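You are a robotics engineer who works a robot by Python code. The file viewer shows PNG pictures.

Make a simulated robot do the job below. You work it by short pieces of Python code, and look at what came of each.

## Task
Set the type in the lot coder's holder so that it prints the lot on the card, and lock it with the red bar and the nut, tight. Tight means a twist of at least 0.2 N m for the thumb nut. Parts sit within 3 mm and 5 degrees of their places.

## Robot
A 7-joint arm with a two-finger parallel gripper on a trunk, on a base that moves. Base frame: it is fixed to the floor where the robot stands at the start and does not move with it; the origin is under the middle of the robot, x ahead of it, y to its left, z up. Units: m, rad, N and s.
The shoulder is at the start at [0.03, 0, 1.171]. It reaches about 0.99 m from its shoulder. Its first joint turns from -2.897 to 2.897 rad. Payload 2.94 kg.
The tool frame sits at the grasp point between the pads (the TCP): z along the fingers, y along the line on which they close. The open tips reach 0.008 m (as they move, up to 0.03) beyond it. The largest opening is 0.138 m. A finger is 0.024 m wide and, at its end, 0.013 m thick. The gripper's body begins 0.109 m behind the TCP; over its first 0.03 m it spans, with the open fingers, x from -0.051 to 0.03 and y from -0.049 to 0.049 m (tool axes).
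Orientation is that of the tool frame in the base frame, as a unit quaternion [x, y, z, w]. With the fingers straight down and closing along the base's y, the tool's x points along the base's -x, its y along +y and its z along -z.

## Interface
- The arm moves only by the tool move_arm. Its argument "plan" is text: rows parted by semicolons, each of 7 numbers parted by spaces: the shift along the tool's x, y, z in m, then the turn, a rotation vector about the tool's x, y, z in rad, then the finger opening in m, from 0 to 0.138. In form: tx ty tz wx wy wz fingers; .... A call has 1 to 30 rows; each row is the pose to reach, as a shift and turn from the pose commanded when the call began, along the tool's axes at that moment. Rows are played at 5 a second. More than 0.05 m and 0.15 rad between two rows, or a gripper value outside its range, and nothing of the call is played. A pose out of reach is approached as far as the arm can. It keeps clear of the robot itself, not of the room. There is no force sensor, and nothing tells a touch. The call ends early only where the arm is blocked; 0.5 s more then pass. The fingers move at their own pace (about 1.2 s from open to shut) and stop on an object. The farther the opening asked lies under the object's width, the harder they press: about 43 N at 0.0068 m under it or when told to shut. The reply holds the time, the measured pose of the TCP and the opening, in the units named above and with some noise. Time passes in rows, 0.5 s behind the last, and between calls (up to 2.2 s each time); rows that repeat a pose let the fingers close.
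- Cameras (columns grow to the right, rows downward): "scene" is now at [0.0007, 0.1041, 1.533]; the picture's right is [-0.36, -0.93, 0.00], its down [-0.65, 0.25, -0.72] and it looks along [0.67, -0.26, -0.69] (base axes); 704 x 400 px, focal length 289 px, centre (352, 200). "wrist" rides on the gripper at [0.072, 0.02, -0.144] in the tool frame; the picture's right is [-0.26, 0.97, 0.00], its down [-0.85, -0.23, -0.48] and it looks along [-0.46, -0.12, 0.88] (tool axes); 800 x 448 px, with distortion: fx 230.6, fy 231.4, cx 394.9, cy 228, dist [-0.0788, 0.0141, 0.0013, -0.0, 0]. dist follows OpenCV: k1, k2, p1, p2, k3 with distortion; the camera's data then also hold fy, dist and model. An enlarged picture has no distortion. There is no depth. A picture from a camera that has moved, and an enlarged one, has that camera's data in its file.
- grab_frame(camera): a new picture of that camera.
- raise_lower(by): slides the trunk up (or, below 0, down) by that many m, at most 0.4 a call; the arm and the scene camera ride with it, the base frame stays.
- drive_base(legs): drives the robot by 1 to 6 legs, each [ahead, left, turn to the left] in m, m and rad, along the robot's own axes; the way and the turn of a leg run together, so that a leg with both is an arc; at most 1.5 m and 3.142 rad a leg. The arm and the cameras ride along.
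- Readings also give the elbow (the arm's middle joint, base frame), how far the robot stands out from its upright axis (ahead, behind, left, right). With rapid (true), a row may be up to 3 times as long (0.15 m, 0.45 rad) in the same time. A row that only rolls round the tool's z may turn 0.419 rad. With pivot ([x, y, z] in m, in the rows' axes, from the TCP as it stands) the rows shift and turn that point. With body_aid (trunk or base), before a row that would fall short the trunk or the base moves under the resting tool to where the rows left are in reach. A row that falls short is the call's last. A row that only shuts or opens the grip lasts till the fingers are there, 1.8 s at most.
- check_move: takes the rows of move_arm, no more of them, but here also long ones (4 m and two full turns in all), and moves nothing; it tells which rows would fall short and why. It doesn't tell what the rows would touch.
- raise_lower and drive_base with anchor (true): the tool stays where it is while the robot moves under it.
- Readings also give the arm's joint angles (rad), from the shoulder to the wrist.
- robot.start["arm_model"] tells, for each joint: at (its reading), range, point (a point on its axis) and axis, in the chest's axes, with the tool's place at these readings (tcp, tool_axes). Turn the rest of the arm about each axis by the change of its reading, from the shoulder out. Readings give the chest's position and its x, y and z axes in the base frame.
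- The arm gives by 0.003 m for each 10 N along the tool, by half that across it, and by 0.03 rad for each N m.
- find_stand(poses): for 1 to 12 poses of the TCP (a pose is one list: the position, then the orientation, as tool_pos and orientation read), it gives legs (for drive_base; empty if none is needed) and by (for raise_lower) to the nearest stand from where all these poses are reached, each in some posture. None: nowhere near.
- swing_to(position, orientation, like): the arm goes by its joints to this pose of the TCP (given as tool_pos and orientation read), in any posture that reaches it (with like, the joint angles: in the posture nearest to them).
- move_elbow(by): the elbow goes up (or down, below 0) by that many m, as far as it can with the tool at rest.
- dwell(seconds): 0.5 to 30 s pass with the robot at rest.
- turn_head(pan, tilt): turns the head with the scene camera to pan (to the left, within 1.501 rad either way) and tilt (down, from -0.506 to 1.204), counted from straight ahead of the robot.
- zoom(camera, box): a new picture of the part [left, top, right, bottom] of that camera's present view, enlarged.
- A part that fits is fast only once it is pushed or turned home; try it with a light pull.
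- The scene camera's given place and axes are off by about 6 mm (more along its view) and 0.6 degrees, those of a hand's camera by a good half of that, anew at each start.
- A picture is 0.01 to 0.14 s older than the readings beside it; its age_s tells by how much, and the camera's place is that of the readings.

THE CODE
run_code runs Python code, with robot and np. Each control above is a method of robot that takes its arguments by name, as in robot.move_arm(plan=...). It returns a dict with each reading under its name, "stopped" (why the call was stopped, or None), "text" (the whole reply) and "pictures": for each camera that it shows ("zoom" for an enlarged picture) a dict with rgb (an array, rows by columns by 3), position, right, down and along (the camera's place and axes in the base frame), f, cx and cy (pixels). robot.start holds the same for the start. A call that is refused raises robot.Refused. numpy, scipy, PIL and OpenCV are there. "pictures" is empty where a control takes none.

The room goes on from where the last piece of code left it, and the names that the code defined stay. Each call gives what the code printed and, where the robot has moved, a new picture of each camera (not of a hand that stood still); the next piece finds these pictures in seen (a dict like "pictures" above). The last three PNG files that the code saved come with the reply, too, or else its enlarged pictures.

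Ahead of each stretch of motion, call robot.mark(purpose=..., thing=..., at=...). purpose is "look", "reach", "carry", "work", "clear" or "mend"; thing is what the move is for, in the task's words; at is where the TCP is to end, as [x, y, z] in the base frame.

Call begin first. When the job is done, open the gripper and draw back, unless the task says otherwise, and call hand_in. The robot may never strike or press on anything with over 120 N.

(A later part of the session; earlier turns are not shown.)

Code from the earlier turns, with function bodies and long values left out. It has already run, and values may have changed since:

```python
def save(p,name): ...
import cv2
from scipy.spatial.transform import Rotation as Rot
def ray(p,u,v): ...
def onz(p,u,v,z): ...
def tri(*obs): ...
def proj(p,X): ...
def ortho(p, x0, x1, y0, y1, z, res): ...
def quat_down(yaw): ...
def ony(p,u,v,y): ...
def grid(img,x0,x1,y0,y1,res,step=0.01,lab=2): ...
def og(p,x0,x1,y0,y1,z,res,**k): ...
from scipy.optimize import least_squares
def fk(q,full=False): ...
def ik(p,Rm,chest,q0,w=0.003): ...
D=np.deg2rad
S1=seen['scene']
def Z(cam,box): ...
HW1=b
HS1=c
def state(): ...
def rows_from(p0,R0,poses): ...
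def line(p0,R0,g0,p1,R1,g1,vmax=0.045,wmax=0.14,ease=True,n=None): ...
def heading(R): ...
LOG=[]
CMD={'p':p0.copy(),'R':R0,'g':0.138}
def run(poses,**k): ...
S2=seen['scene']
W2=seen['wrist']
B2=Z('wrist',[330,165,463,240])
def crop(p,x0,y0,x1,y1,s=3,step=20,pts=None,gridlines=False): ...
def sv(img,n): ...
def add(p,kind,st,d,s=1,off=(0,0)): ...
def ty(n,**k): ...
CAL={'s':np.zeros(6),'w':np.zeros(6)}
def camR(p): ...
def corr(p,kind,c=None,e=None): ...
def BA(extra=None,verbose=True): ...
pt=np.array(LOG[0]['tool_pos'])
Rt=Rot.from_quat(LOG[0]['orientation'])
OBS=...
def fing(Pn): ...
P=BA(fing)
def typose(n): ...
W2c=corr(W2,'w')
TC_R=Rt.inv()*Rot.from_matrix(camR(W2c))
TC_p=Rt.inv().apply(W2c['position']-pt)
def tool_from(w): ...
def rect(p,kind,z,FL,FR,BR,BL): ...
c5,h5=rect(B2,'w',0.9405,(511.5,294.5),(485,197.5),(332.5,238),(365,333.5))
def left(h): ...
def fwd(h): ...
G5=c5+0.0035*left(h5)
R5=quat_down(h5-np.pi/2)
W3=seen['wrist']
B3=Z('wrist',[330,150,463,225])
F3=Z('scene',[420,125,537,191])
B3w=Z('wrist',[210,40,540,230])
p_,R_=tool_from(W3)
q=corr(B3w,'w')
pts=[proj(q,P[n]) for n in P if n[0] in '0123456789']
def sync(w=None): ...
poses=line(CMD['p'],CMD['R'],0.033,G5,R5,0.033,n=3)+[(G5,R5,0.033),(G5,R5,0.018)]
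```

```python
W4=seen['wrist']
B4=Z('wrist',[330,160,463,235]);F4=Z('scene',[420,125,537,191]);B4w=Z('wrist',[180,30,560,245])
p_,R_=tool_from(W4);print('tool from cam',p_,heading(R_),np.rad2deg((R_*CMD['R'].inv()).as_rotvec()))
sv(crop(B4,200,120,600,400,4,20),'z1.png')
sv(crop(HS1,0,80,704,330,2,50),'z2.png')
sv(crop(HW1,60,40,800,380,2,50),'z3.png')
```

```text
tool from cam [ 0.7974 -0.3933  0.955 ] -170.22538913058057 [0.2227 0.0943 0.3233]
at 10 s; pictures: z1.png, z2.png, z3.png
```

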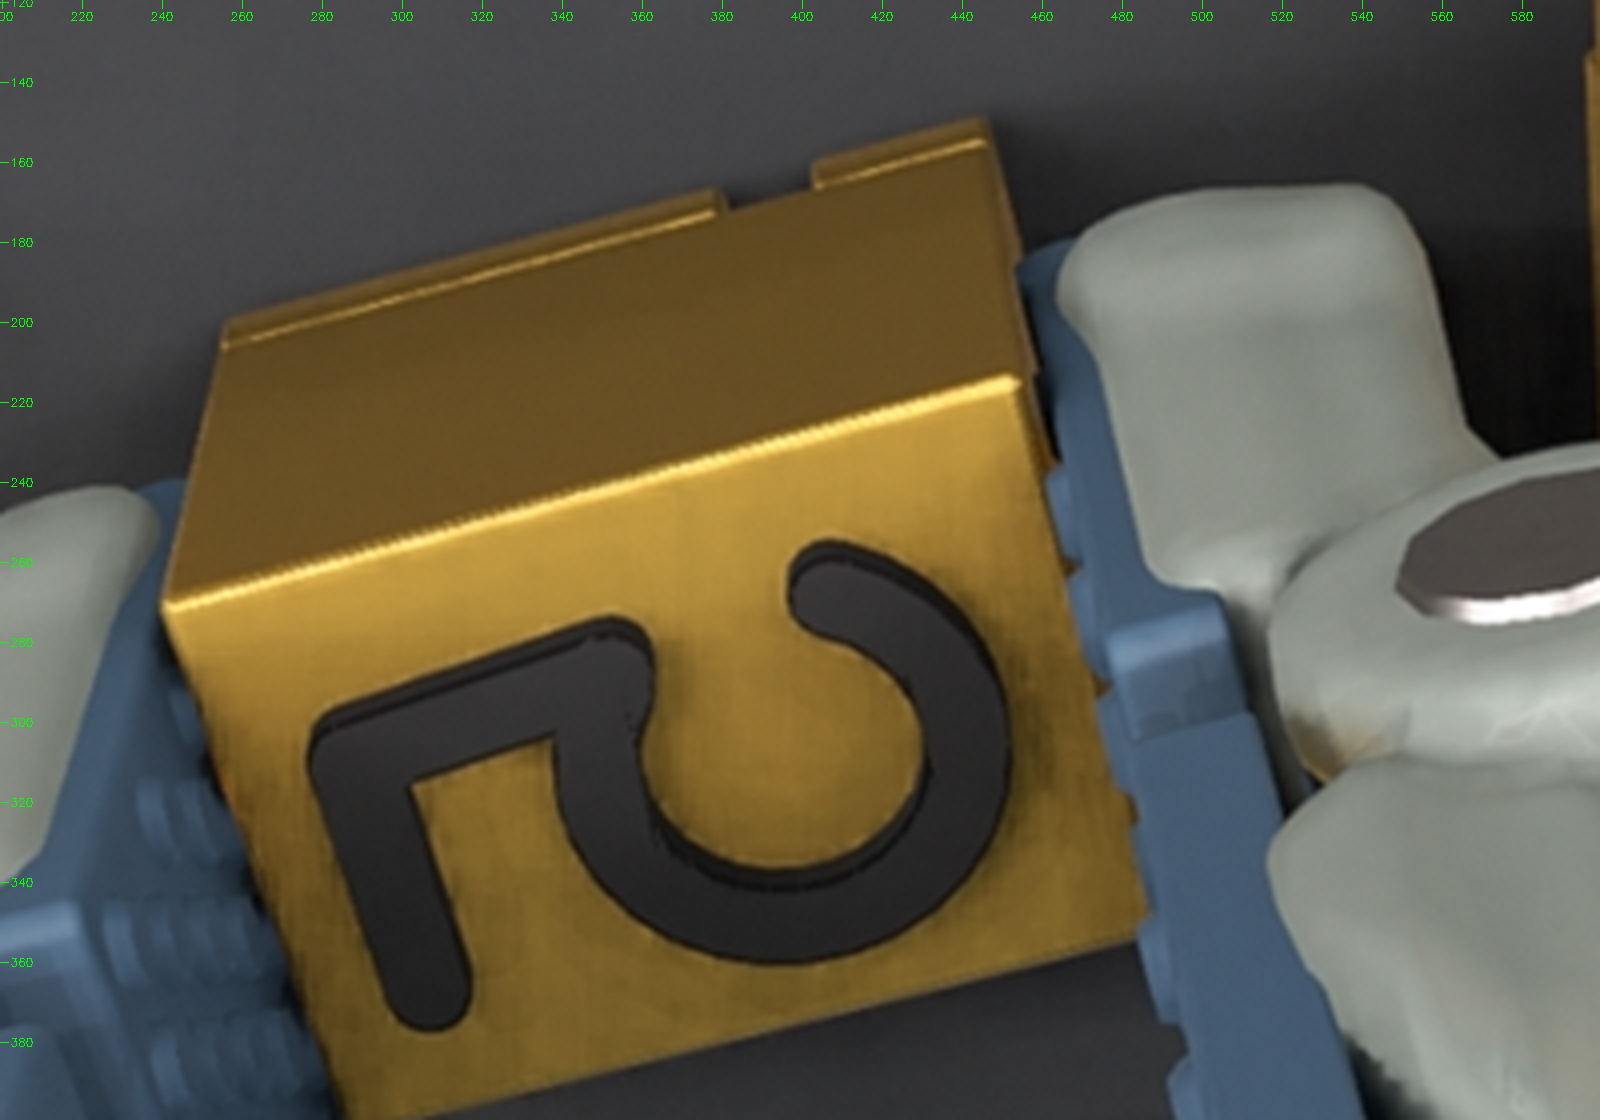

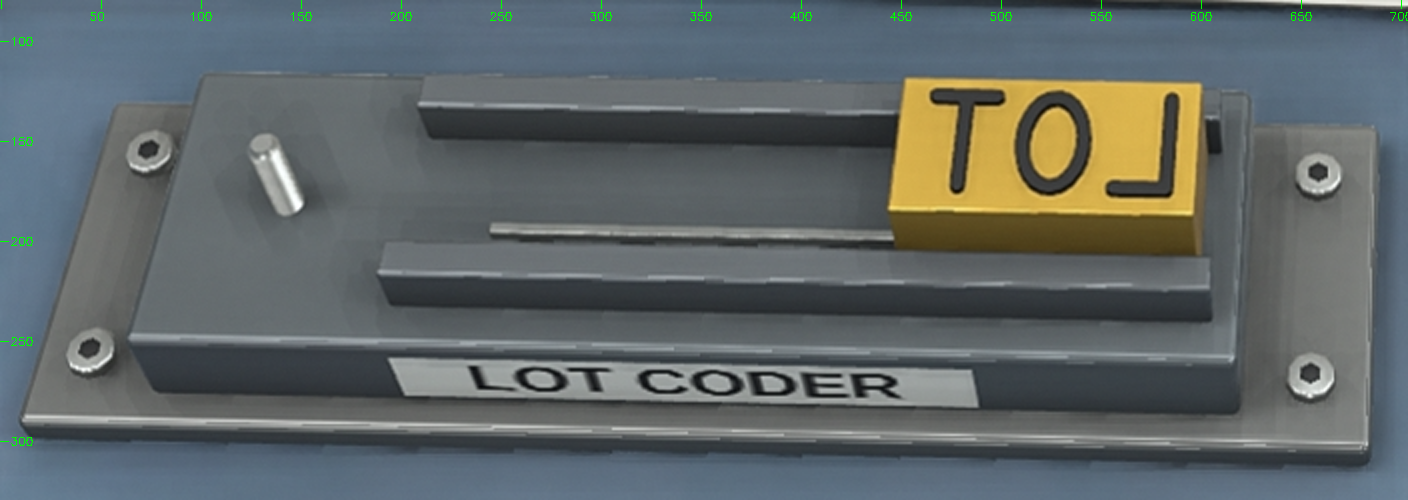

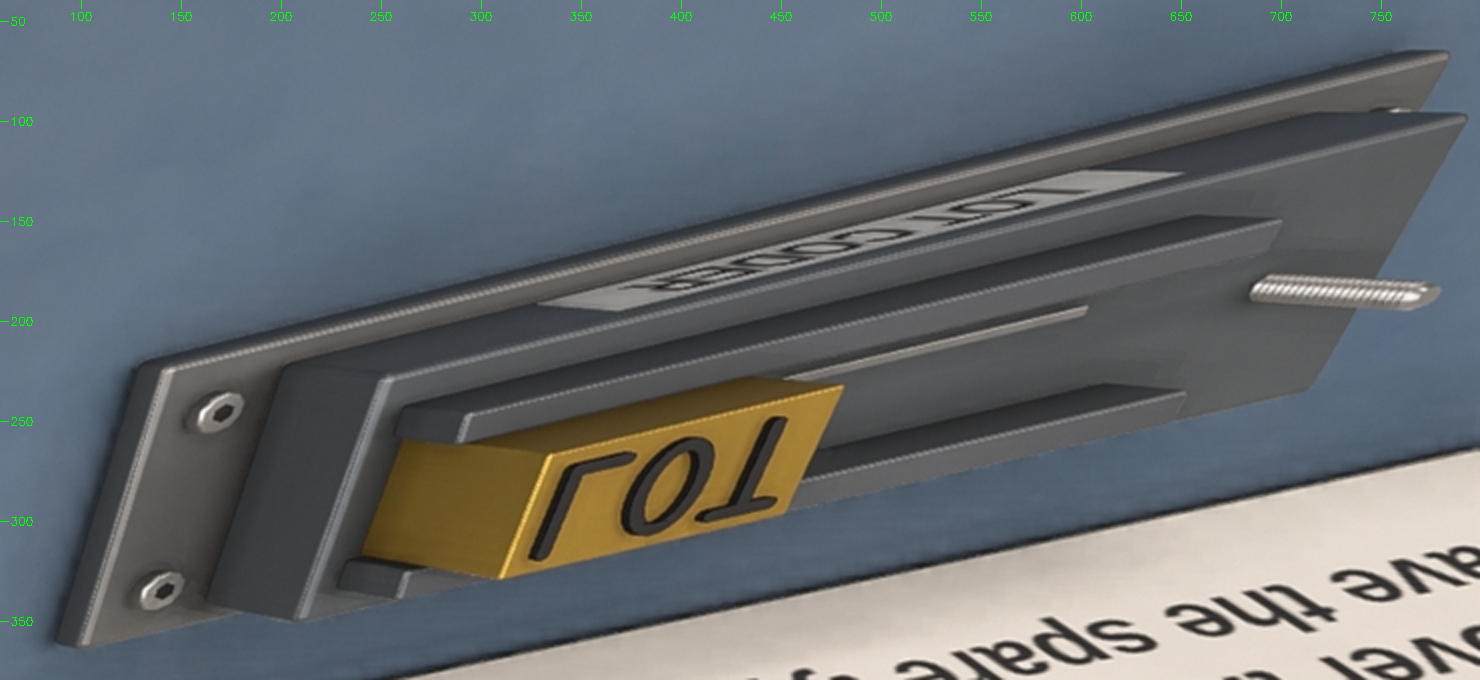

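```python
q=corr(B4,'w');pT,RT=tool_from(W4)
BR=onz(q,240.75,271.5,0.9405);FR=onz(q,455,215,0.9405)
print('BR,FR tool',RT.inv().apply(BR-pT),RT.inv().apply(FR-pT),np.linalg.norm(BR-FR))
for z in (0.912,0.910,0.908): print(z,RT.inv().apply(onz(q,257,200,z)-pT),RT.inv().apply(onz(q,447,149.5,z)-pT))
s=corr(HS1,'s');w=corr(HW1,'w')
for n,a,b in [('bw top',(209,131.5),(653,236.5)),('bw bot',(214,148.5),(610,232)),('fw top',(189,216.5),(701,150)),('fw bot',(194,232),(658.5,147.5)),('rib',(245,193),(604,195)),('stud top',(131.5,152),(772,187)),('stud base',(145,181),(692,185)),('fw top R',(606,224),(294,247)),('LFL',(444,183.5),(482,232.5)),('LFR',(596,187),(334,267))]:
    print(n,*tri((s,*a),(w,*b)))
for n in ('LBL','LBR','LFL','LFR','sBL','sFL','sBR','sFR','stud','hole'): print(n,P[n])
```

```text
BR,FR tool [ 0.013  -0.0141  0.0145] [0.013  0.0137 0.0146] 0.027837790586040898
0.912 [ 0.0123 -0.0147  0.043 ] [0.0122 0.0136 0.0431]
0.91 [ 0.0117 -0.0151  0.045 ] [0.0116 0.0135 0.0451]
0.908 [ 0.011  -0.0155  0.047 ] [0.011  0.0134 0.0471]
bw top [0.4713 0.1138 0.943 ] [0.0001 0.0001]
bw bot [0.4715 0.1145 0.9299] [0.0001 0.0001]
fw top [0.4347 0.1141 0.9431] [0.0002 0.0002]
fw bot [0.4347 0.1149 0.9309] [0. 0.]
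rib [0.4499 0.0978 0.9336] [0. 0.]
stud top [0.4563 0.1383 0.9518] [0.0002 0.0002]
stud base [0.457  0.1383 0.9305] [0.0004 0.0004]
fw top R [ 0.4323 -0.0411  0.9437] [0. 0.]
LFL [0.4408 0.0183 0.9574] [0.0001 0.0001]
LFR [ 0.44   -0.0376  0.9571] [0.0001 0.0001]
LBL [0.4693 0.0183 0.9565]
LBR [ 0.4677 -0.0389  0.957 ]
LFL [0.4415 0.0185 0.9567]
LFR [ 0.4405 -0.0387  0.9573]
sBL [0.4804 0.1772 0.9093]
sFL [0.4352 0.1773 0.9108]
sBR [ 0.4761 -0.0592  0.9107]
sFR [ 0.4321 -0.0588  0.9107]
stud [0.4573 0.1394 0.9504]
hole [ 0.3756 -0.3397  0.9123]
at 10 s; pictures: none, as the robot has not moved
```

```python
from scipy.interpolate import make_interp_spline, BSpline
def bez(ctrl,R0,R1,g0,g1,vmax=0.045,wmax=0.14,r0=0.1,r1=0.9,gs=(0,0.5),rv=None,slow=0.35):
    # smooth B-spline through the control polygon; turn spread between r0 and r1 of the way
    c=np.array(ctrl,float);k=min(2,len(c)-1)
    t=np.r_[[0]*k,np.linspace(0,1,len(c)-k+1),[1]*k];sp=BSpline(t,c,k)
    u=np.linspace(0,1,600);X=sp(u);s=np.r_[0,np.cumsum(np.linalg.norm(np.diff(X,axis=0),axis=1))];L=s[-1]
    if rv is None: rv=(R0.inv()*R1).as_rotvec()
    fr=np.clip((s/L-r0)/(r1-r0),0,1);fr=0.6*fr+0.4*(3*fr**2-2*fr**3);a=fr*np.linalg.norm(rv)
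    v=vmax*np.clip(slow+np.minimum(s,L-s)/0.07*(1-slow),0,1)
    dt=np.maximum(np.diff(s)/v[1:],np.diff(a)/wmax);T=np.r_[0,np.cumsum(dt)];n=int(np.ceil(T[-1]));out=[]
    for i in range(1,n+1):
        tt=T[-1]*i/n;p=np.array([np.interp(tt,T,X[:,j]) for j in range(3)]);f=np.interp(tt,T,fr);sg=np.clip((np.interp(tt,T,s)/L-gs[0])/(gs[1]-gs[0]),0,1)
        out.append((p,R0*Rot.from_rotvec(rv*f),g0+(g1-g0)*sg))
    return out
def show(poses):
    for p,R,g in poses: print(p,'%.1f %.3f'%(heading(R),g))
hH=D(-0.9);RH=quat_down(hH-np.pi/2)
sync(W4);p=CMD['p']
H5=np.array([0.4555,0.035,1.003])
poses=bez([p,p+[0,0,0.075],[0.56,-0.30,1.05],[0.455,-0.15,1.05],H5+[0,0,0.035],H5],CMD['R'],RH,0.018,0.018,r0=0.1,r1=0.85)
show(poses)
print(robot.check_move(plan=rows_from(CMD['p'],CMD['R'],poses))['text'])
robot.mark(purpose="carry",thing="type 5",at=list(H5))
r=run(poses)
```

```text
[ 0.7951 -0.3924  0.9746] -170.2 0.018
[ 0.782  -0.3873  1.0007] -170.2 0.018
[ 0.7491 -0.3743  1.0243] -167.6 0.018
[ 0.7088 -0.3585  1.0361] -161.9 0.018
[ 0.6673 -0.342   1.041 ] -155.1 0.018
[ 0.6266 -0.3232  1.0442] -147.5 0.018
[ 0.5886 -0.3011  1.0468] -139.5 0.018
[ 0.5544 -0.2758  1.0487] -131.5 0.018
[ 0.524  -0.2461  1.0498] -123.4 0.018
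[ 0.4982 -0.2109  1.0499] -115.4 0.018
[ 0.4775 -0.1711  1.0493] -107.7 0.018
[ 0.4634 -0.1285  1.0478] -100.7 0.018
[ 0.4563 -0.0842  1.0456] -94.7 0.018
[ 0.4553 -0.0395  1.0425] -90.9 0.018
[0.4554 0.0021 1.0344] -90.9 0.018
[0.4555 0.0277 1.0204] -90.9 0.018
[0.4555 0.035  1.003 ] -90.9 0.018
every row is in reach
t 14.3 stopped None pos [0.4538, 0.0377, 1.0007] open 0.0281 head -91.13
  err mm [-1.7  2.7 -2.3] rot err deg [ 0.0025  0.3241 -0.2345] q [0.152, 0.459, 0.967, 2.105, -0.51, 0.834, -0.433] chest [0.1105, -0.2067, 1.1712]
at 14 s; pictures: scene, wrist
```

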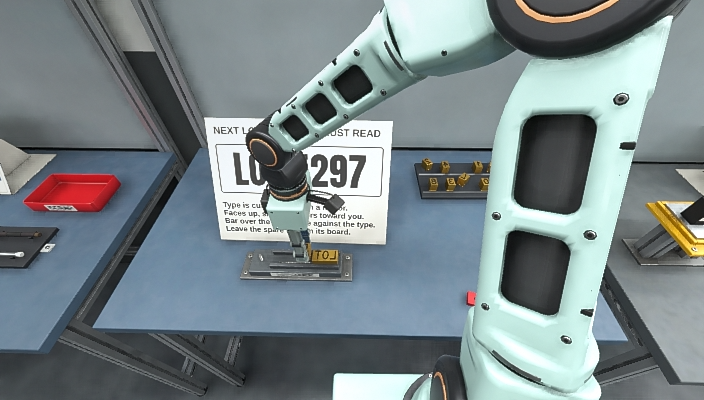

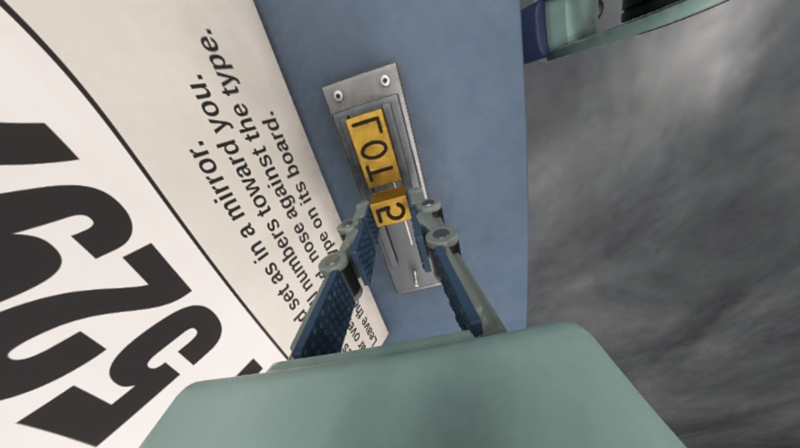

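```python
W5=seen['wrist']
B5=Z('wrist',[330,160,463,235]);B5a=Z('wrist',[305,90,445,168]);B5b=Z('wrist',[340,222,473,297]);F5=Z('scene',[238,230,355,296])
p_,R_=tool_from(W5);print('tool from cam',p_,heading(R_),np.rad2deg((R_*CMD['R'].inv()).as_rotvec()))
sv(crop(B5,150,0,600,448,3,20),'z1.png');sv(crop(B5a,150,0,650,448,3,20),'z2.png');sv(crop(B5b,200,0,650,448,3,20),'z3.png')
```

```text
tool from cam [0.4558 0.0375 1.0029] -91.21531225896445 [ 0.1162  0.3399 -0.315 ]
at 14 s; pictures: z1.png, z2.png, z3.png
```

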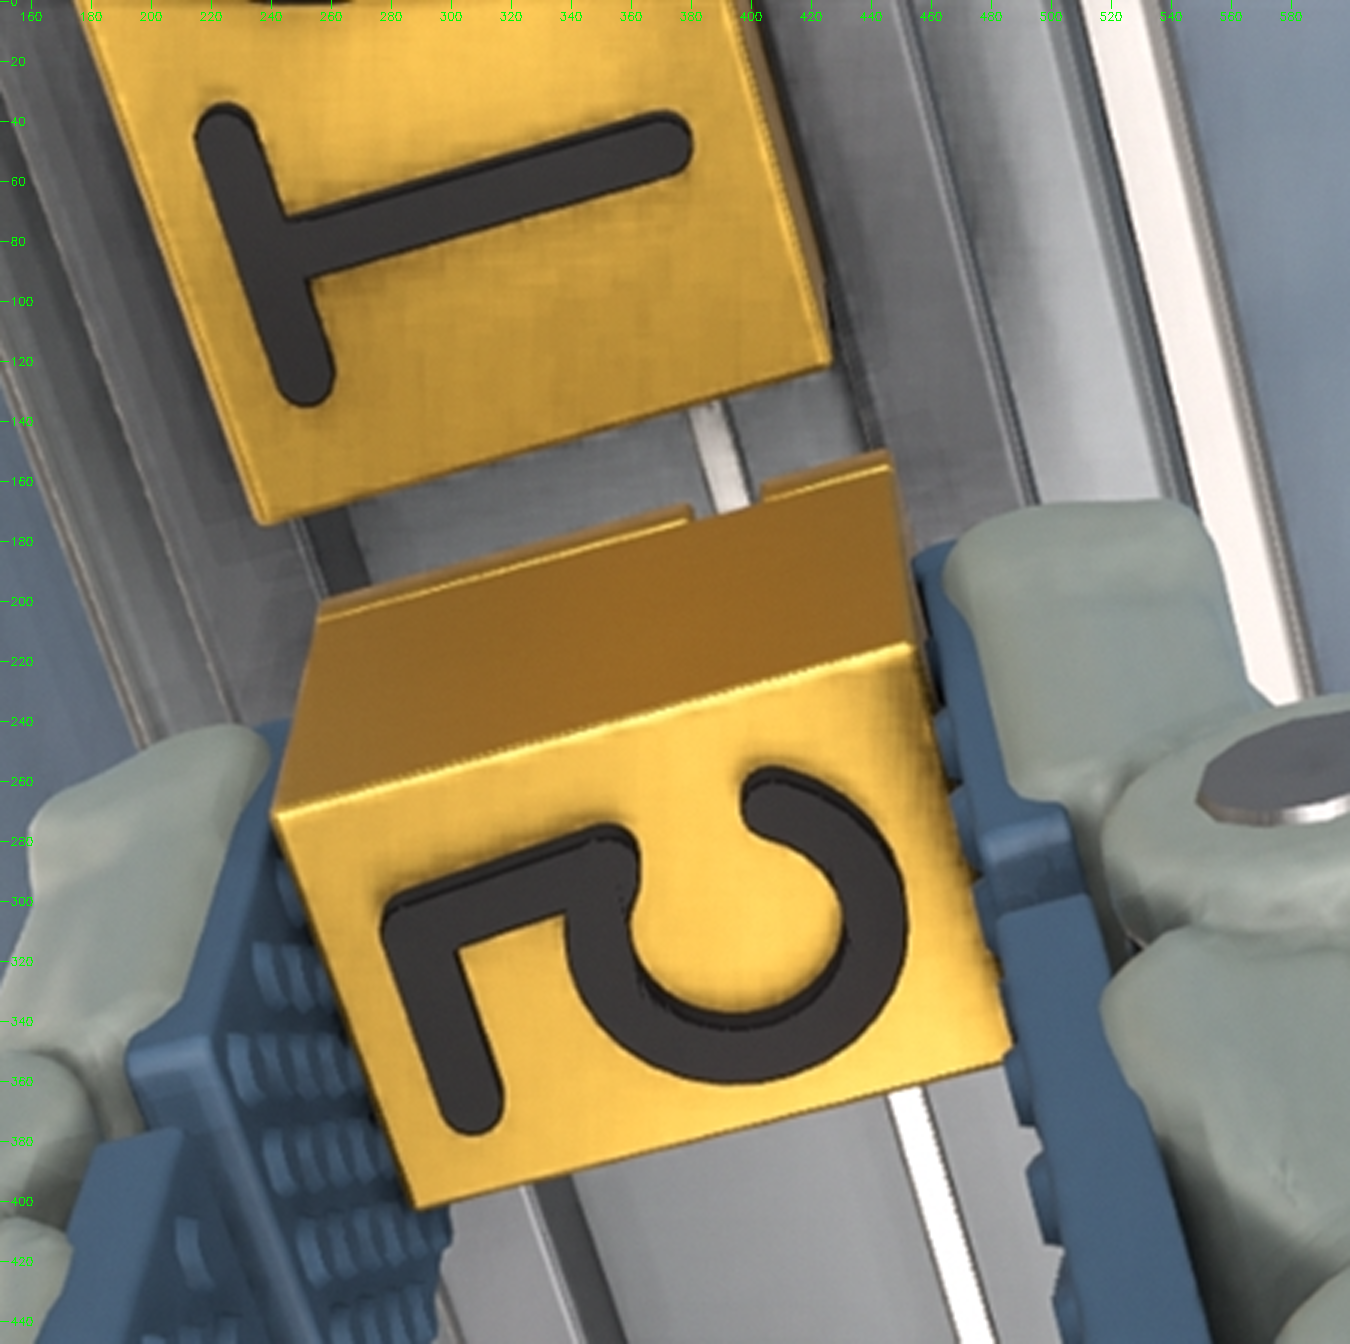

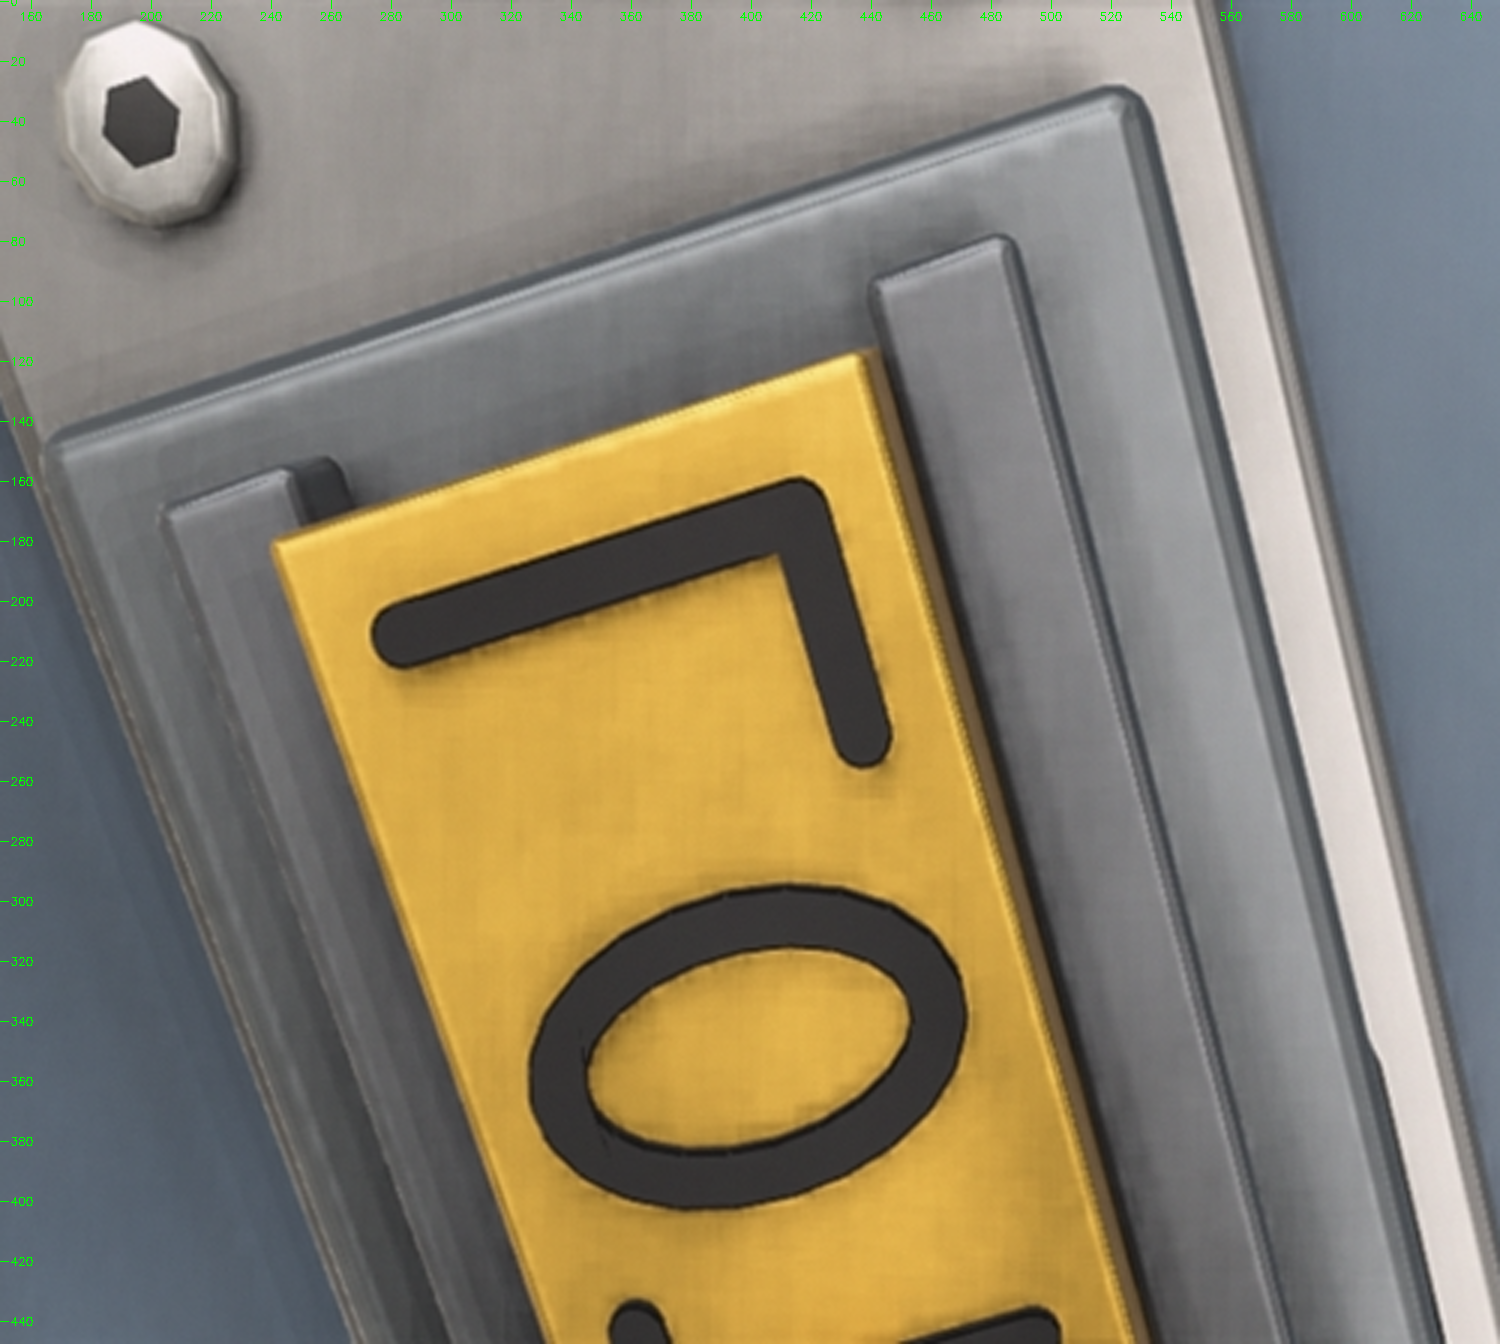

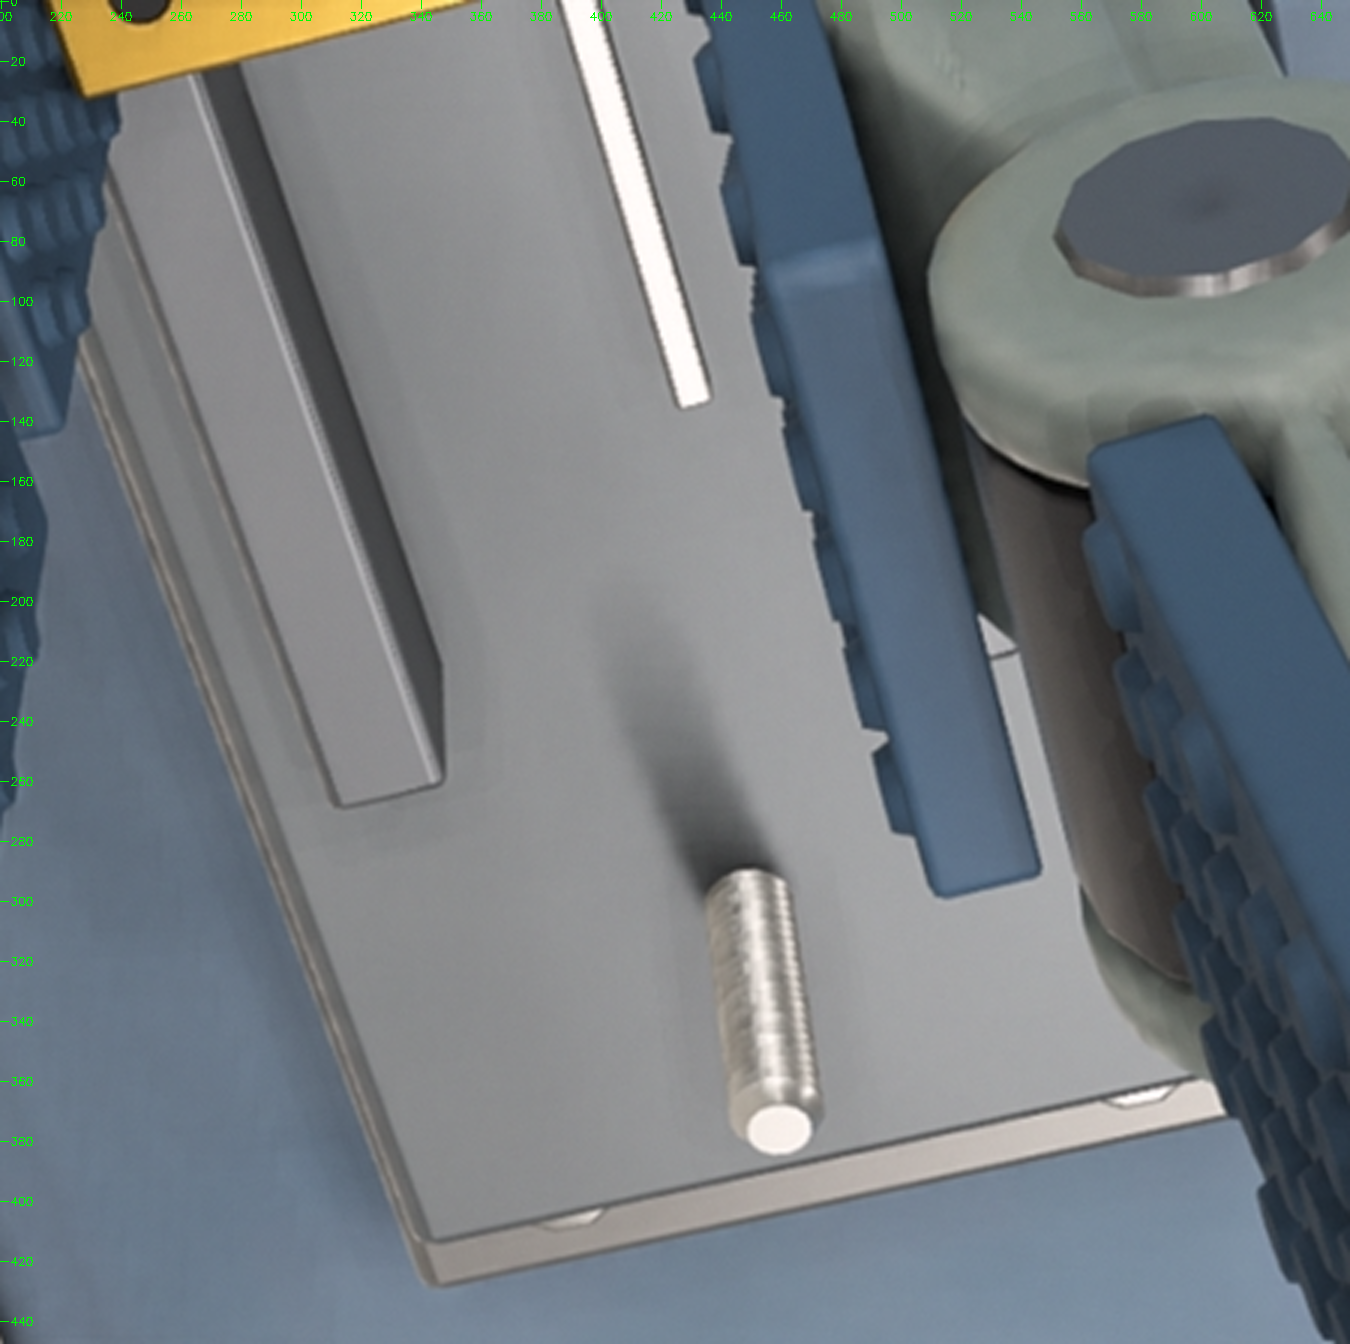

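```python
add(B5,'w','W5',{'LBL':(261,527),'LFL':(832,364)},3,(150,0))
add(B5a,'w','W5',{'LBR':(271,542),'LFR':(865,349),'sBR':(141,121),'fwR':(1010,235)},3,(150,0))
add(B5b,'w','W5',{'stud':(779,1130),'bwT':(444,782),'bwB':(443,665),'rib':(695,404)},3,(200,0))
OBS=[o for o in OBS if not (o[3]=='stud' and o[2] in('W0','W1','S1','S0')) and not (o[3] in('LFL','LFR','LBR') and o[2] in ('S0','S1'))]
add(HS1,'s','S1',{'bwT':(209,131.5),'bwB':(214,148.5),'rib':(245,193),'stud':(131.5,151),'fwR':(606,224),'LFL':(444,184),'LFR':(596,187),'LBR':(601,121.5)})
add(HW1,'w','W1',{'bwT':(653,236.5),'bwB':(610,232),'rib':(604,195),'stud':(773,187),'fwR':(294,247)})
d={}
for t in [ty('6',FL=(196,251),FR=(74,268),BR=(156,460),BL=(268,444)),ty('0',FL=(509,210),FR=(383,228),BR=(442,425),BL=(557,410)),ty('3',FL=(1169,123),FR=(1033,142),BR=(1041,352),BL=(1165,336)),ty('8',FL=(1517,76),FR=(1377,96),BR=(1357,313),BL=(1484,297)),ty('7',FL=(743,449),FR=(833,527),BL=(849,305),BR=(941,395)),ty('9',FL=(426,752),FR=(322,722),BR=(311,843),BL=(409,872)),ty('2',FL=(1409,663),FR=(1311,711),BR=(1350,826),BL=(1446,785)),ty('1',FR=(524,696),FL=(625,684)),ty('4',FR=(1053,643),FL=(1160,630))]: d.update(t)
add(B3w,'w','W3',d,2)
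add(B3,'w','W3',{'kP3':(1225,612),'tMp3':(462,611)},2); add(F3,'s','S3',{'kP3':(438,501),'tMp3':(725,683)},4,(100,50))
def fing2(Pn):
    # fingers are symmetric in the hand: the tool pose from the readings is only a loose prior
    a={n:Rt.inv().apply(Pn[n]-pt) for n in ('kP','kM','tMp','tMm')}
    return np.array([(a['kP'][1]+a['kM'][1])/0.003,(a['tMp'][0]+a['tMm'][0])/0.003])
CAL_old={k:v.copy() for k,v in CAL.items()}
P=BA(fing2)
a={n:Rt.inv().apply(P[n]-pt) for n in ('kP','kM','k2P','tMp','tMm')};print(a)
for n in ('LBL','LBR','LFL','LFR','sBR','stud','hole','bwT','bwB','rib','fwR'): print(n,P[n])
for n in '297': print(n,typose(n))
```

```text
W2 rms 0.37 worst 1FL 1.8
S1 rms 0.40 worst 9FL 1.4
S2 rms 0.75 worst tMp 2.5
W2 rms 0.23 worst tMp 0.5
S0 rms 0.38 worst 7FR 0.9
S0 rms 0.51 worst sBR 1.1
S1 rms 0.55 worst fwR 1.5
W1 rms 0.54 worst stud 1.6
S0 rms 0.01 worst hole 0.0
W0 rms 0.37 worst sFR 0.7
W5 rms 0.15 worst LBL 0.3
W5 rms 0.33 worst fwR 0.6
W5 rms 0.39 worst bwB 0.6
W3 rms 0.22 worst 9FL 0.6
W3 rms 0.13 worst tMp3 0.2
S3 rms 0.52 worst tMp3 0.8
cal {'s': array([ 0.0014, -0.0005,  0.0042,  0.0075, -0.0111, -0.0036]), 'w': array([ 0.0015, -0.0004, -0.0009,  0.0016,  0.0026,  0.0095])} sd [0.0014 0.0022 0.0024 0.0018 0.0017 0.0021 0.001  0.0015 0.0025 0.0018
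 0.0011 0.0019]
{'kP': array([ 0.0137,  0.0336, -0.0073]), 'kM': array([ 0.0137, -0.0311, -0.0072]), 'k2P': array([ 0.0137,  0.0345, -0.0472]), 'tMp': array([ 0.0122, -0.0179,  0.0295]), 'tMm': array([-0.0116, -0.0178,  0.0293])}
LBL [0.4699 0.0203 0.9588]
LBR [ 0.4689 -0.036   0.9585]
LFL [0.4417 0.0206 0.9588]
LFR [ 0.4406 -0.0355  0.9581]
sBR [ 0.4763 -0.0572  0.9128]
stud [0.458  0.1405 0.9543]
hole [ 0.3761 -0.3375  0.9112]
bwT [0.4721 0.1156 0.9451]
bwB [0.4721 0.1164 0.9321]
rib [0.4511 0.0999 0.9356]
fwR [ 0.4331 -0.0382  0.9445]
2 (array([ 0.7973, -0.2978,  0.9399]), np.float64(22.690890428673217), np.float64(21.993624427749054), np.float64(0.027990051014046797), np.float64(0.019087289293579487))
9 (array([ 0.7878, -0.4971,  0.9394]), np.float64(-25.5883380366781), np.float64(-27.349512784693623), np.float64(0.027643735954534246), np.float64(0.01918723581352219))
7 (array([ 0.7297, -0.3942,  0.9396]), np.float64(132.63512214250028), np.float64(-226.34254194008705), np.float64(0.027753358904389545), np.float64(0.019379700647088417))
at 14 s; pictures: none, as the robot has not moved
```

```python
pt2=pt+Rt.apply([0.0003,0.00125,0.0012])
W2c=corr(W2,'w');TC_R=Rt.inv()*Rot.from_matrix(camR(W2c));TC_p=Rt.inv().apply(W2c['position']-pt2)
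for r_,w_ in zip(LOG,(W2,W3,W4,W5)):
    p_,R_=tool_from(w_);print((p_-r_['tool_pos'])*1000,np.rad2deg((R_*Rot.from_quat(r_['orientation']).inv()).as_rotvec()))
def inhand(p,pts,TH=0.026,free_rot=False):
    # pts: name-> pixel; type frame = tool axes (x toward camera side), origin top centre
    q=corr(p,'w');pT,RT=tool_from(p)
    M={'t+-':(0.0099,-0.0139,0),'t++':(0.0099,0.0139,0),'t--':(-0.0099,-0.0139,0),'t-+':(-0.0099,0.0139,0),'b+-':(0.0099,-0.0139,TH),'b++':(0.0099,0.0139,TH)}
    def f(x):
        Rr=Rot.from_rotvec(x[3:6])
        return np.concatenate([proj(q,pT+RT.apply(x[:3]+Rr.apply(M[n])))-np.array(uv) for n,uv in pts.items()]+[x[3:6]/(0.02 if free_rot else 0.002)])
    s=least_squares(f,[0.003,0,0.014,0,0,0],x_scale=0.001);print('in hand',s.x[:3]*1000,np.rad2deg(s.x[3:]),'res',s.fun[:-3].round(1))
    return s.x
c3=lambda X,Y,x0=150,y0=0,s=3:(x0+X/s,y0+Y/s)
pts5={'t+-':c3(272,817),'t++':c3(912,646),'t--':c3(415,1210),'t-+':c3(1012,1060),'b+-':c3(321,602),'b++':c3(889,450)}
for TH in (0.025,0.026,0.027): x5=inhand(B5,pts5,TH,True)
x5=inhand(B5,pts5,0.026)
def lotfit(obs):
    def f(x):
        h=x[3];res=[]
        for p,n,uv in obs:
            X=x[:3]+fwd(h)*(0.0139 if n[1]=='B' else -0.0139)-left(h)*(0 if n[2]=='L' else x[4])
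            res.append(proj(corr(p,'w'),X)-uv)
        return np.concatenate(res)
    s=least_squares(f,[0.455,0.02,0.958,0,0.056],x_scale=0.001);print('LOT left-top-centre',s.x[:3],np.rad2deg(s.x[3]),s.x[4],s.fun.round(1));return s.x
L=lotfit([(B5,'LBL',c3(261,527)),(B5,'LFL',c3(832,364)),(B5a,'LBR',c3(271,542)),(B5a,'LFR',c3(865,349))])
q=corr(B5,'w')
for n,uv,z in [('bw top',c3(312,548),0.9448),('bw top2',c3(535,1190),0.9448),('bw top3',c3(590,1340),0.9448),('fw inner top',c3(878,425),0.9448),('rib',c3(722,460),0.9355),('rib',c3(975,1340),0.9355)]: print(n,onz(q,*uv,z))
q=corr(B5a,'w')
for n,uv,z in [('bw top',c3(292,467),0.9448),('fw top',c3(872,285),0.9448)]: print(n,onz(q,*uv,z))
```

```text
[-0.4886  1.1923 -1.1968] [0. 0. 0.]
[-1.1865 -0.2741  0.8626] [ 0.0766  0.118  -0.0437]
[-0.278   1.1462  1.0283] [ 0.0037 -0.0389  0.0187]
[ 0.7131 -0.5176  1.0008] [ 0.1134  0.0155 -0.0808]
in hand [ 2.4807 -0.4681 16.0188] [-0.5474  0.9917  0.0784] res [-0.2 -0.9 -1.1  1.1 -0.6 -0.7  2.6 -0.2  0.   0.  -0.8  0.6]
in hand [ 2.3794 -0.4966 16.2181] [-0.2814  0.3421  0.1278] res [ 0.1 -0.9 -1.2  0.9 -0.7 -0.1  2.5  0.1  0.7 -0.4 -1.4  0.4]
in hand [ 2.2947 -0.5203 16.3859] [-0.0338 -0.2778  0.172 ] res [ 0.3 -1.  -1.2  0.7 -0.7  0.4  2.3  0.4  1.3 -0.7 -2.   0.2]
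in hand [ 2.4676 -0.4459 16.087 ] [-0.0607  0.041   0.0556] res [ 0.1 -1.1 -1.1  0.1 -0.5  0.2  2.8 -0.3  0.3  0.5 -1.7  0.7]
LOT left-top-centre [0.4554 0.0196 0.9618] -1.0720365506470544 0.0552845576469802 [-0.  -0.7  0.6  0.5 -0.3 -0.3 -0.3  0.5]
bw top [0.4706 0.0263 0.9448]
bw top2 [0.4712 0.0651 0.9448]
bw top3 [0.4712 0.0752 0.9448]
fw inner top [0.441  0.0285 0.9448]
rib [0.4499 0.0308 0.9355]
rib [0.4511 0.087  0.9355]
bw top [ 0.4693 -0.0387  0.9448]
fw top [ 0.44   -0.038   0.9448]
at 14 s; pictures: none, as the robot has not moved
```

```python
hH=D(-1.05);RH=quat_down(hH-np.pi/2)
sync(W5);print(CMD['p'])
A5=np.array([0.4555,0.0352,0.989])
robot.mark(purpose="carry",thing="type 5",at=[0.4555,0.033,0.974])
r=run(line(CMD['p'],CMD['R'],0.018,A5,RH,0.018,n=2))
W6=robot.grab_frame(camera='wrist')['pictures']['wrist']
B6=Z('wrist',[330,160,463,235]);F6=Z('scene',[260,230,377,296])
p_,R_=tool_from(W6);print('tool from cam',p_,heading(R_),np.rad2deg((R_*CMD['R'].inv()).as_rotvec()))
sv(crop(B6,150,0,600,448,3,20),'z1.png');sv(crop(F6,150,0,450,260,4,20),'z2.png')
```

```text
[0.4545 0.0372 1.0017]
t 15.2 stopped None pos [0.4567, 0.0346, 0.9876] open 0.0281 head -91.13
  err mm [ 1.2 -0.6 -1.4] rot err deg [ 0.0788 -0.2438 -0.0845] q [0.129, 0.478, 0.935, 2.119, -0.545, 0.799, -0.408] chest [0.1105, -0.2067, 1.1712]
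tool from cam [0.4564 0.0339 0.9874] -91.13854232976287 [-0.0111 -0.0928 -0.0885]
at 15 s; pictures: scene, wrist, z1.png, z2.png
```

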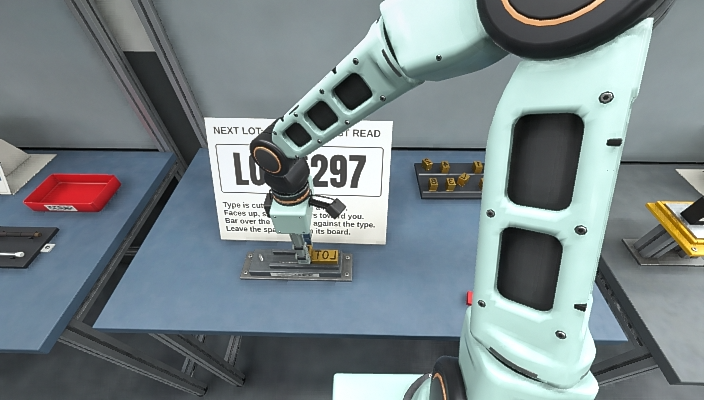

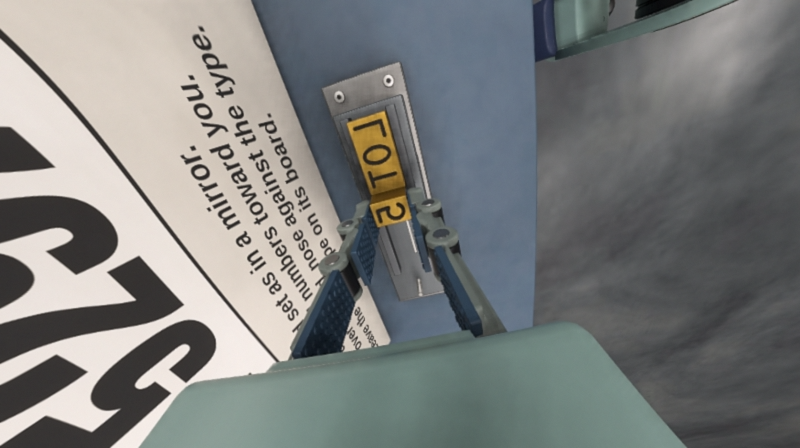

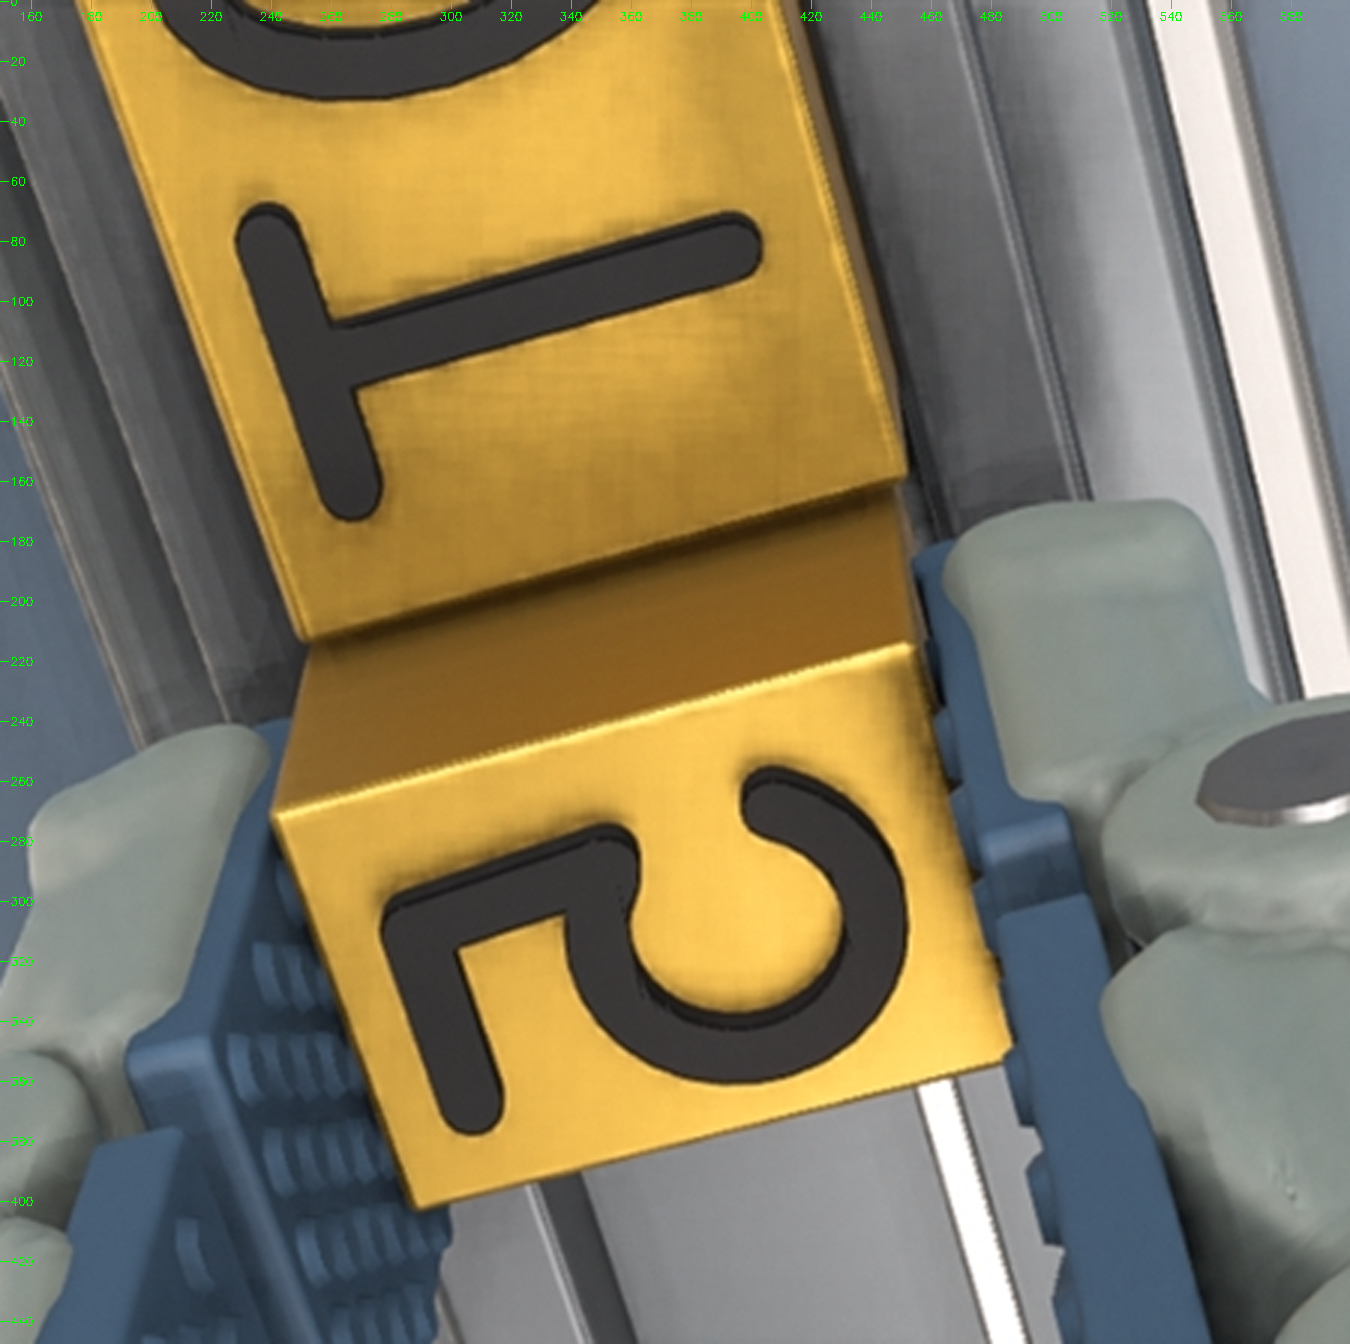

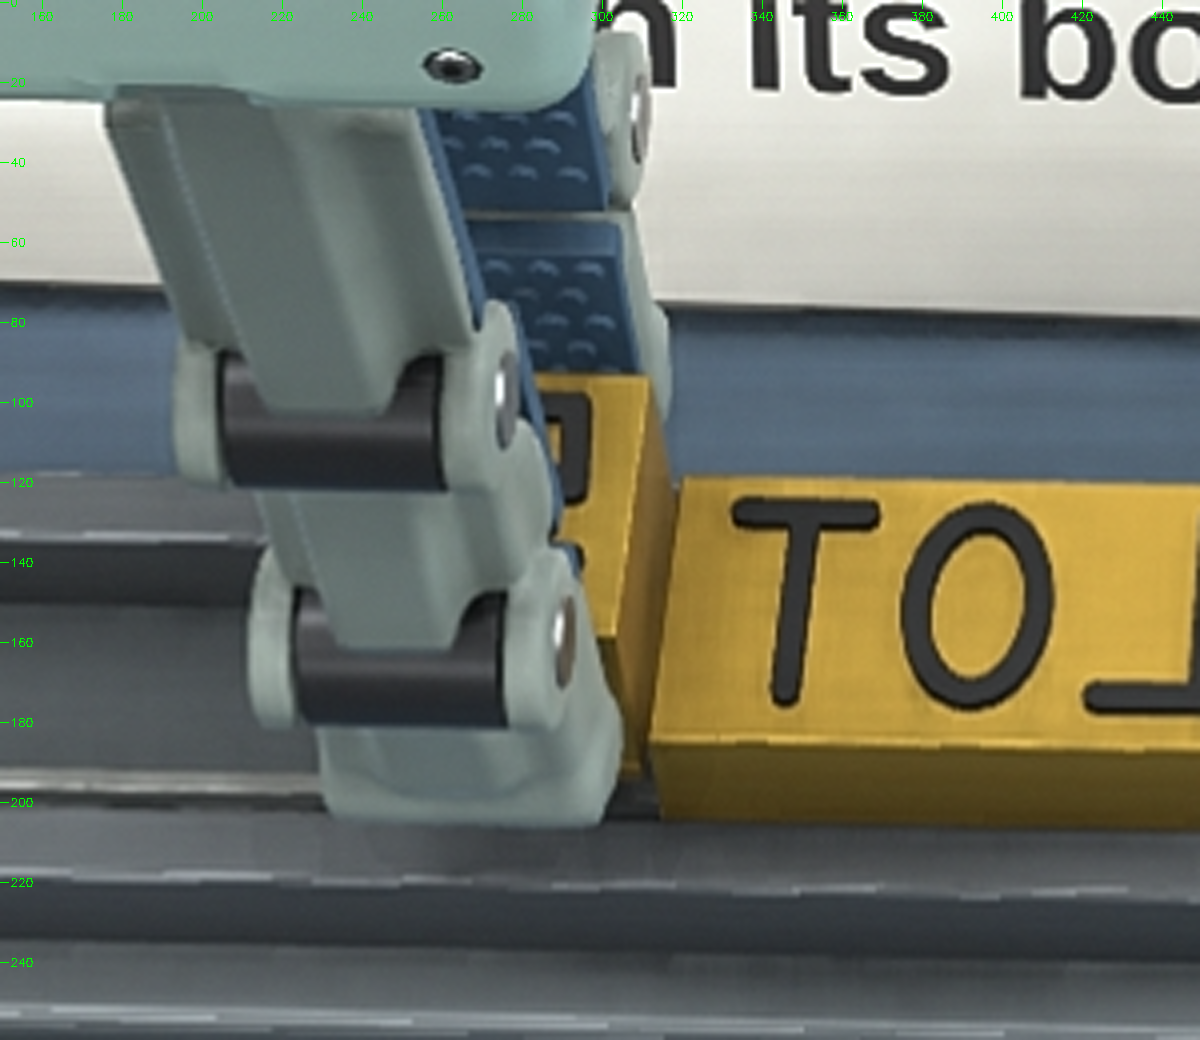

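```python
q=corr(B6,'w');q5=corr(B5,'w')
for z in (0.957,0.9588,0.9605):
    print(z,onz(q,*c3(303,642),z),onz(q,*c3(908,475),z),onz(q5,*c3(261,527),z),onz(q5,*c3(832,364),z))
print(tri((q,*c3(303,642)),(q5,*c3(261,527))),tri((q,*c3(908,475)),(q5,*c3(832,364))))
for n,uv,z in [('bw top2',c3(537,1190),0.9448),('bw top3',c3(594,1340),0.9448),('fw inner top',c3(943,520),0.9448),('rib',c3(1010,1340),0.9355)]: print(n,onz(q,*uv,z))
pT,RT=tool_from(W6)
for v in [(0.0099,-0.0139,0.026),(0.0099,0.0139,0.026),(-0.0099,-0.0139,0.026),(-0.0099,0.0139,0.026)]: print(pT+RT.apply(x5[:3]+v))
```

```text
0.957 [0.4697 0.019  0.957 ] [0.4414 0.0194 0.957 ] [0.4703 0.0209 0.957 ] [0.4418 0.0212 0.957 ]
0.9588 [0.4693 0.0184 0.9588] [0.4413 0.0188 0.9588] [0.4699 0.0203 0.9588] [0.4417 0.0207 0.9588]
0.9605 [0.4689 0.0179 0.9605] [0.4413 0.0182 0.9605] [0.4696 0.0198 0.9605] [0.4416 0.0202 0.9605]
(array([0.4825, 0.039 , 0.895 ]), array([0.0001, 0.0001])) (array([0.4442, 0.0378, 0.9005]), array([0.0003, 0.0003]))
bw top2 [0.4706 0.0547 0.9448]
bw top3 [0.4704 0.0641 0.9448]
fw inner top [0.441  0.026  0.9448]
rib [0.4502 0.0758 0.9355]
[0.4706 0.0212 0.9453]
[0.4428 0.0218 0.9453]
[0.471  0.041  0.9453]
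[0.4432 0.0416 0.9453]
at 15 s; pictures: none, as the robot has not moved
```

```python
W6b=robot.grab_frame(camera='wrist')['pictures']['wrist'];B6b=Z('wrist',[330,160,463,235])
for w_ in (W6,B6,seen['wrist'],W6b,B6b): print(w_['position'],w_['right'],w_['along'],w_['age_s'])
def shift(a,b,box):
    x0,y0,x1,y1=box;g=lambda p:cv2.cvtColor(np.ascontiguousarray(p['rgb'][y0:y1,x0:x1]),cv2.COLOR_RGB2GRAY).astype(np.float32)
    return cv2.phaseCorrelate(g(a),g(b))
print(shift(B6,B6b,(180,0,460,160)))
B6c=Z('wrist',[340,235,473,310]);B6d=Z('wrist',[305,85,438,160])
sv(crop(B6c,200,0,650,448,2,20),'z1.png');sv(crop(B6d,150,0,650,448,2,20),'z2.png')
```

```text
[ 0.4354 -0.0373  1.1313] [-0.9598  0.2807 -0.0026] [ 0.1357  0.4558 -0.8796] 0.042
[ 0.4354 -0.0373  1.1313] [-0.9598  0.2807 -0.0026] [ 0.1357  0.4558 -0.8796] 0.042
[ 0.4354 -0.0373  1.1313] [-0.9598  0.2807 -0.0026] [ 0.1357  0.4558 -0.8796] 0.042
[ 0.4354 -0.0373  1.1313] [-0.9598  0.2807 -0.0026] [ 0.1357  0.4558 -0.8796] 0.042
[ 0.4354 -0.0373  1.1313] [-0.9598  0.2807 -0.0026] [ 0.1357  0.4558 -0.8796] 0.042
((-0.008087057730961078, 0.016376025522902182), 0.9787617708245914)
at 15 s; pictures: z1.png, z2.png
```

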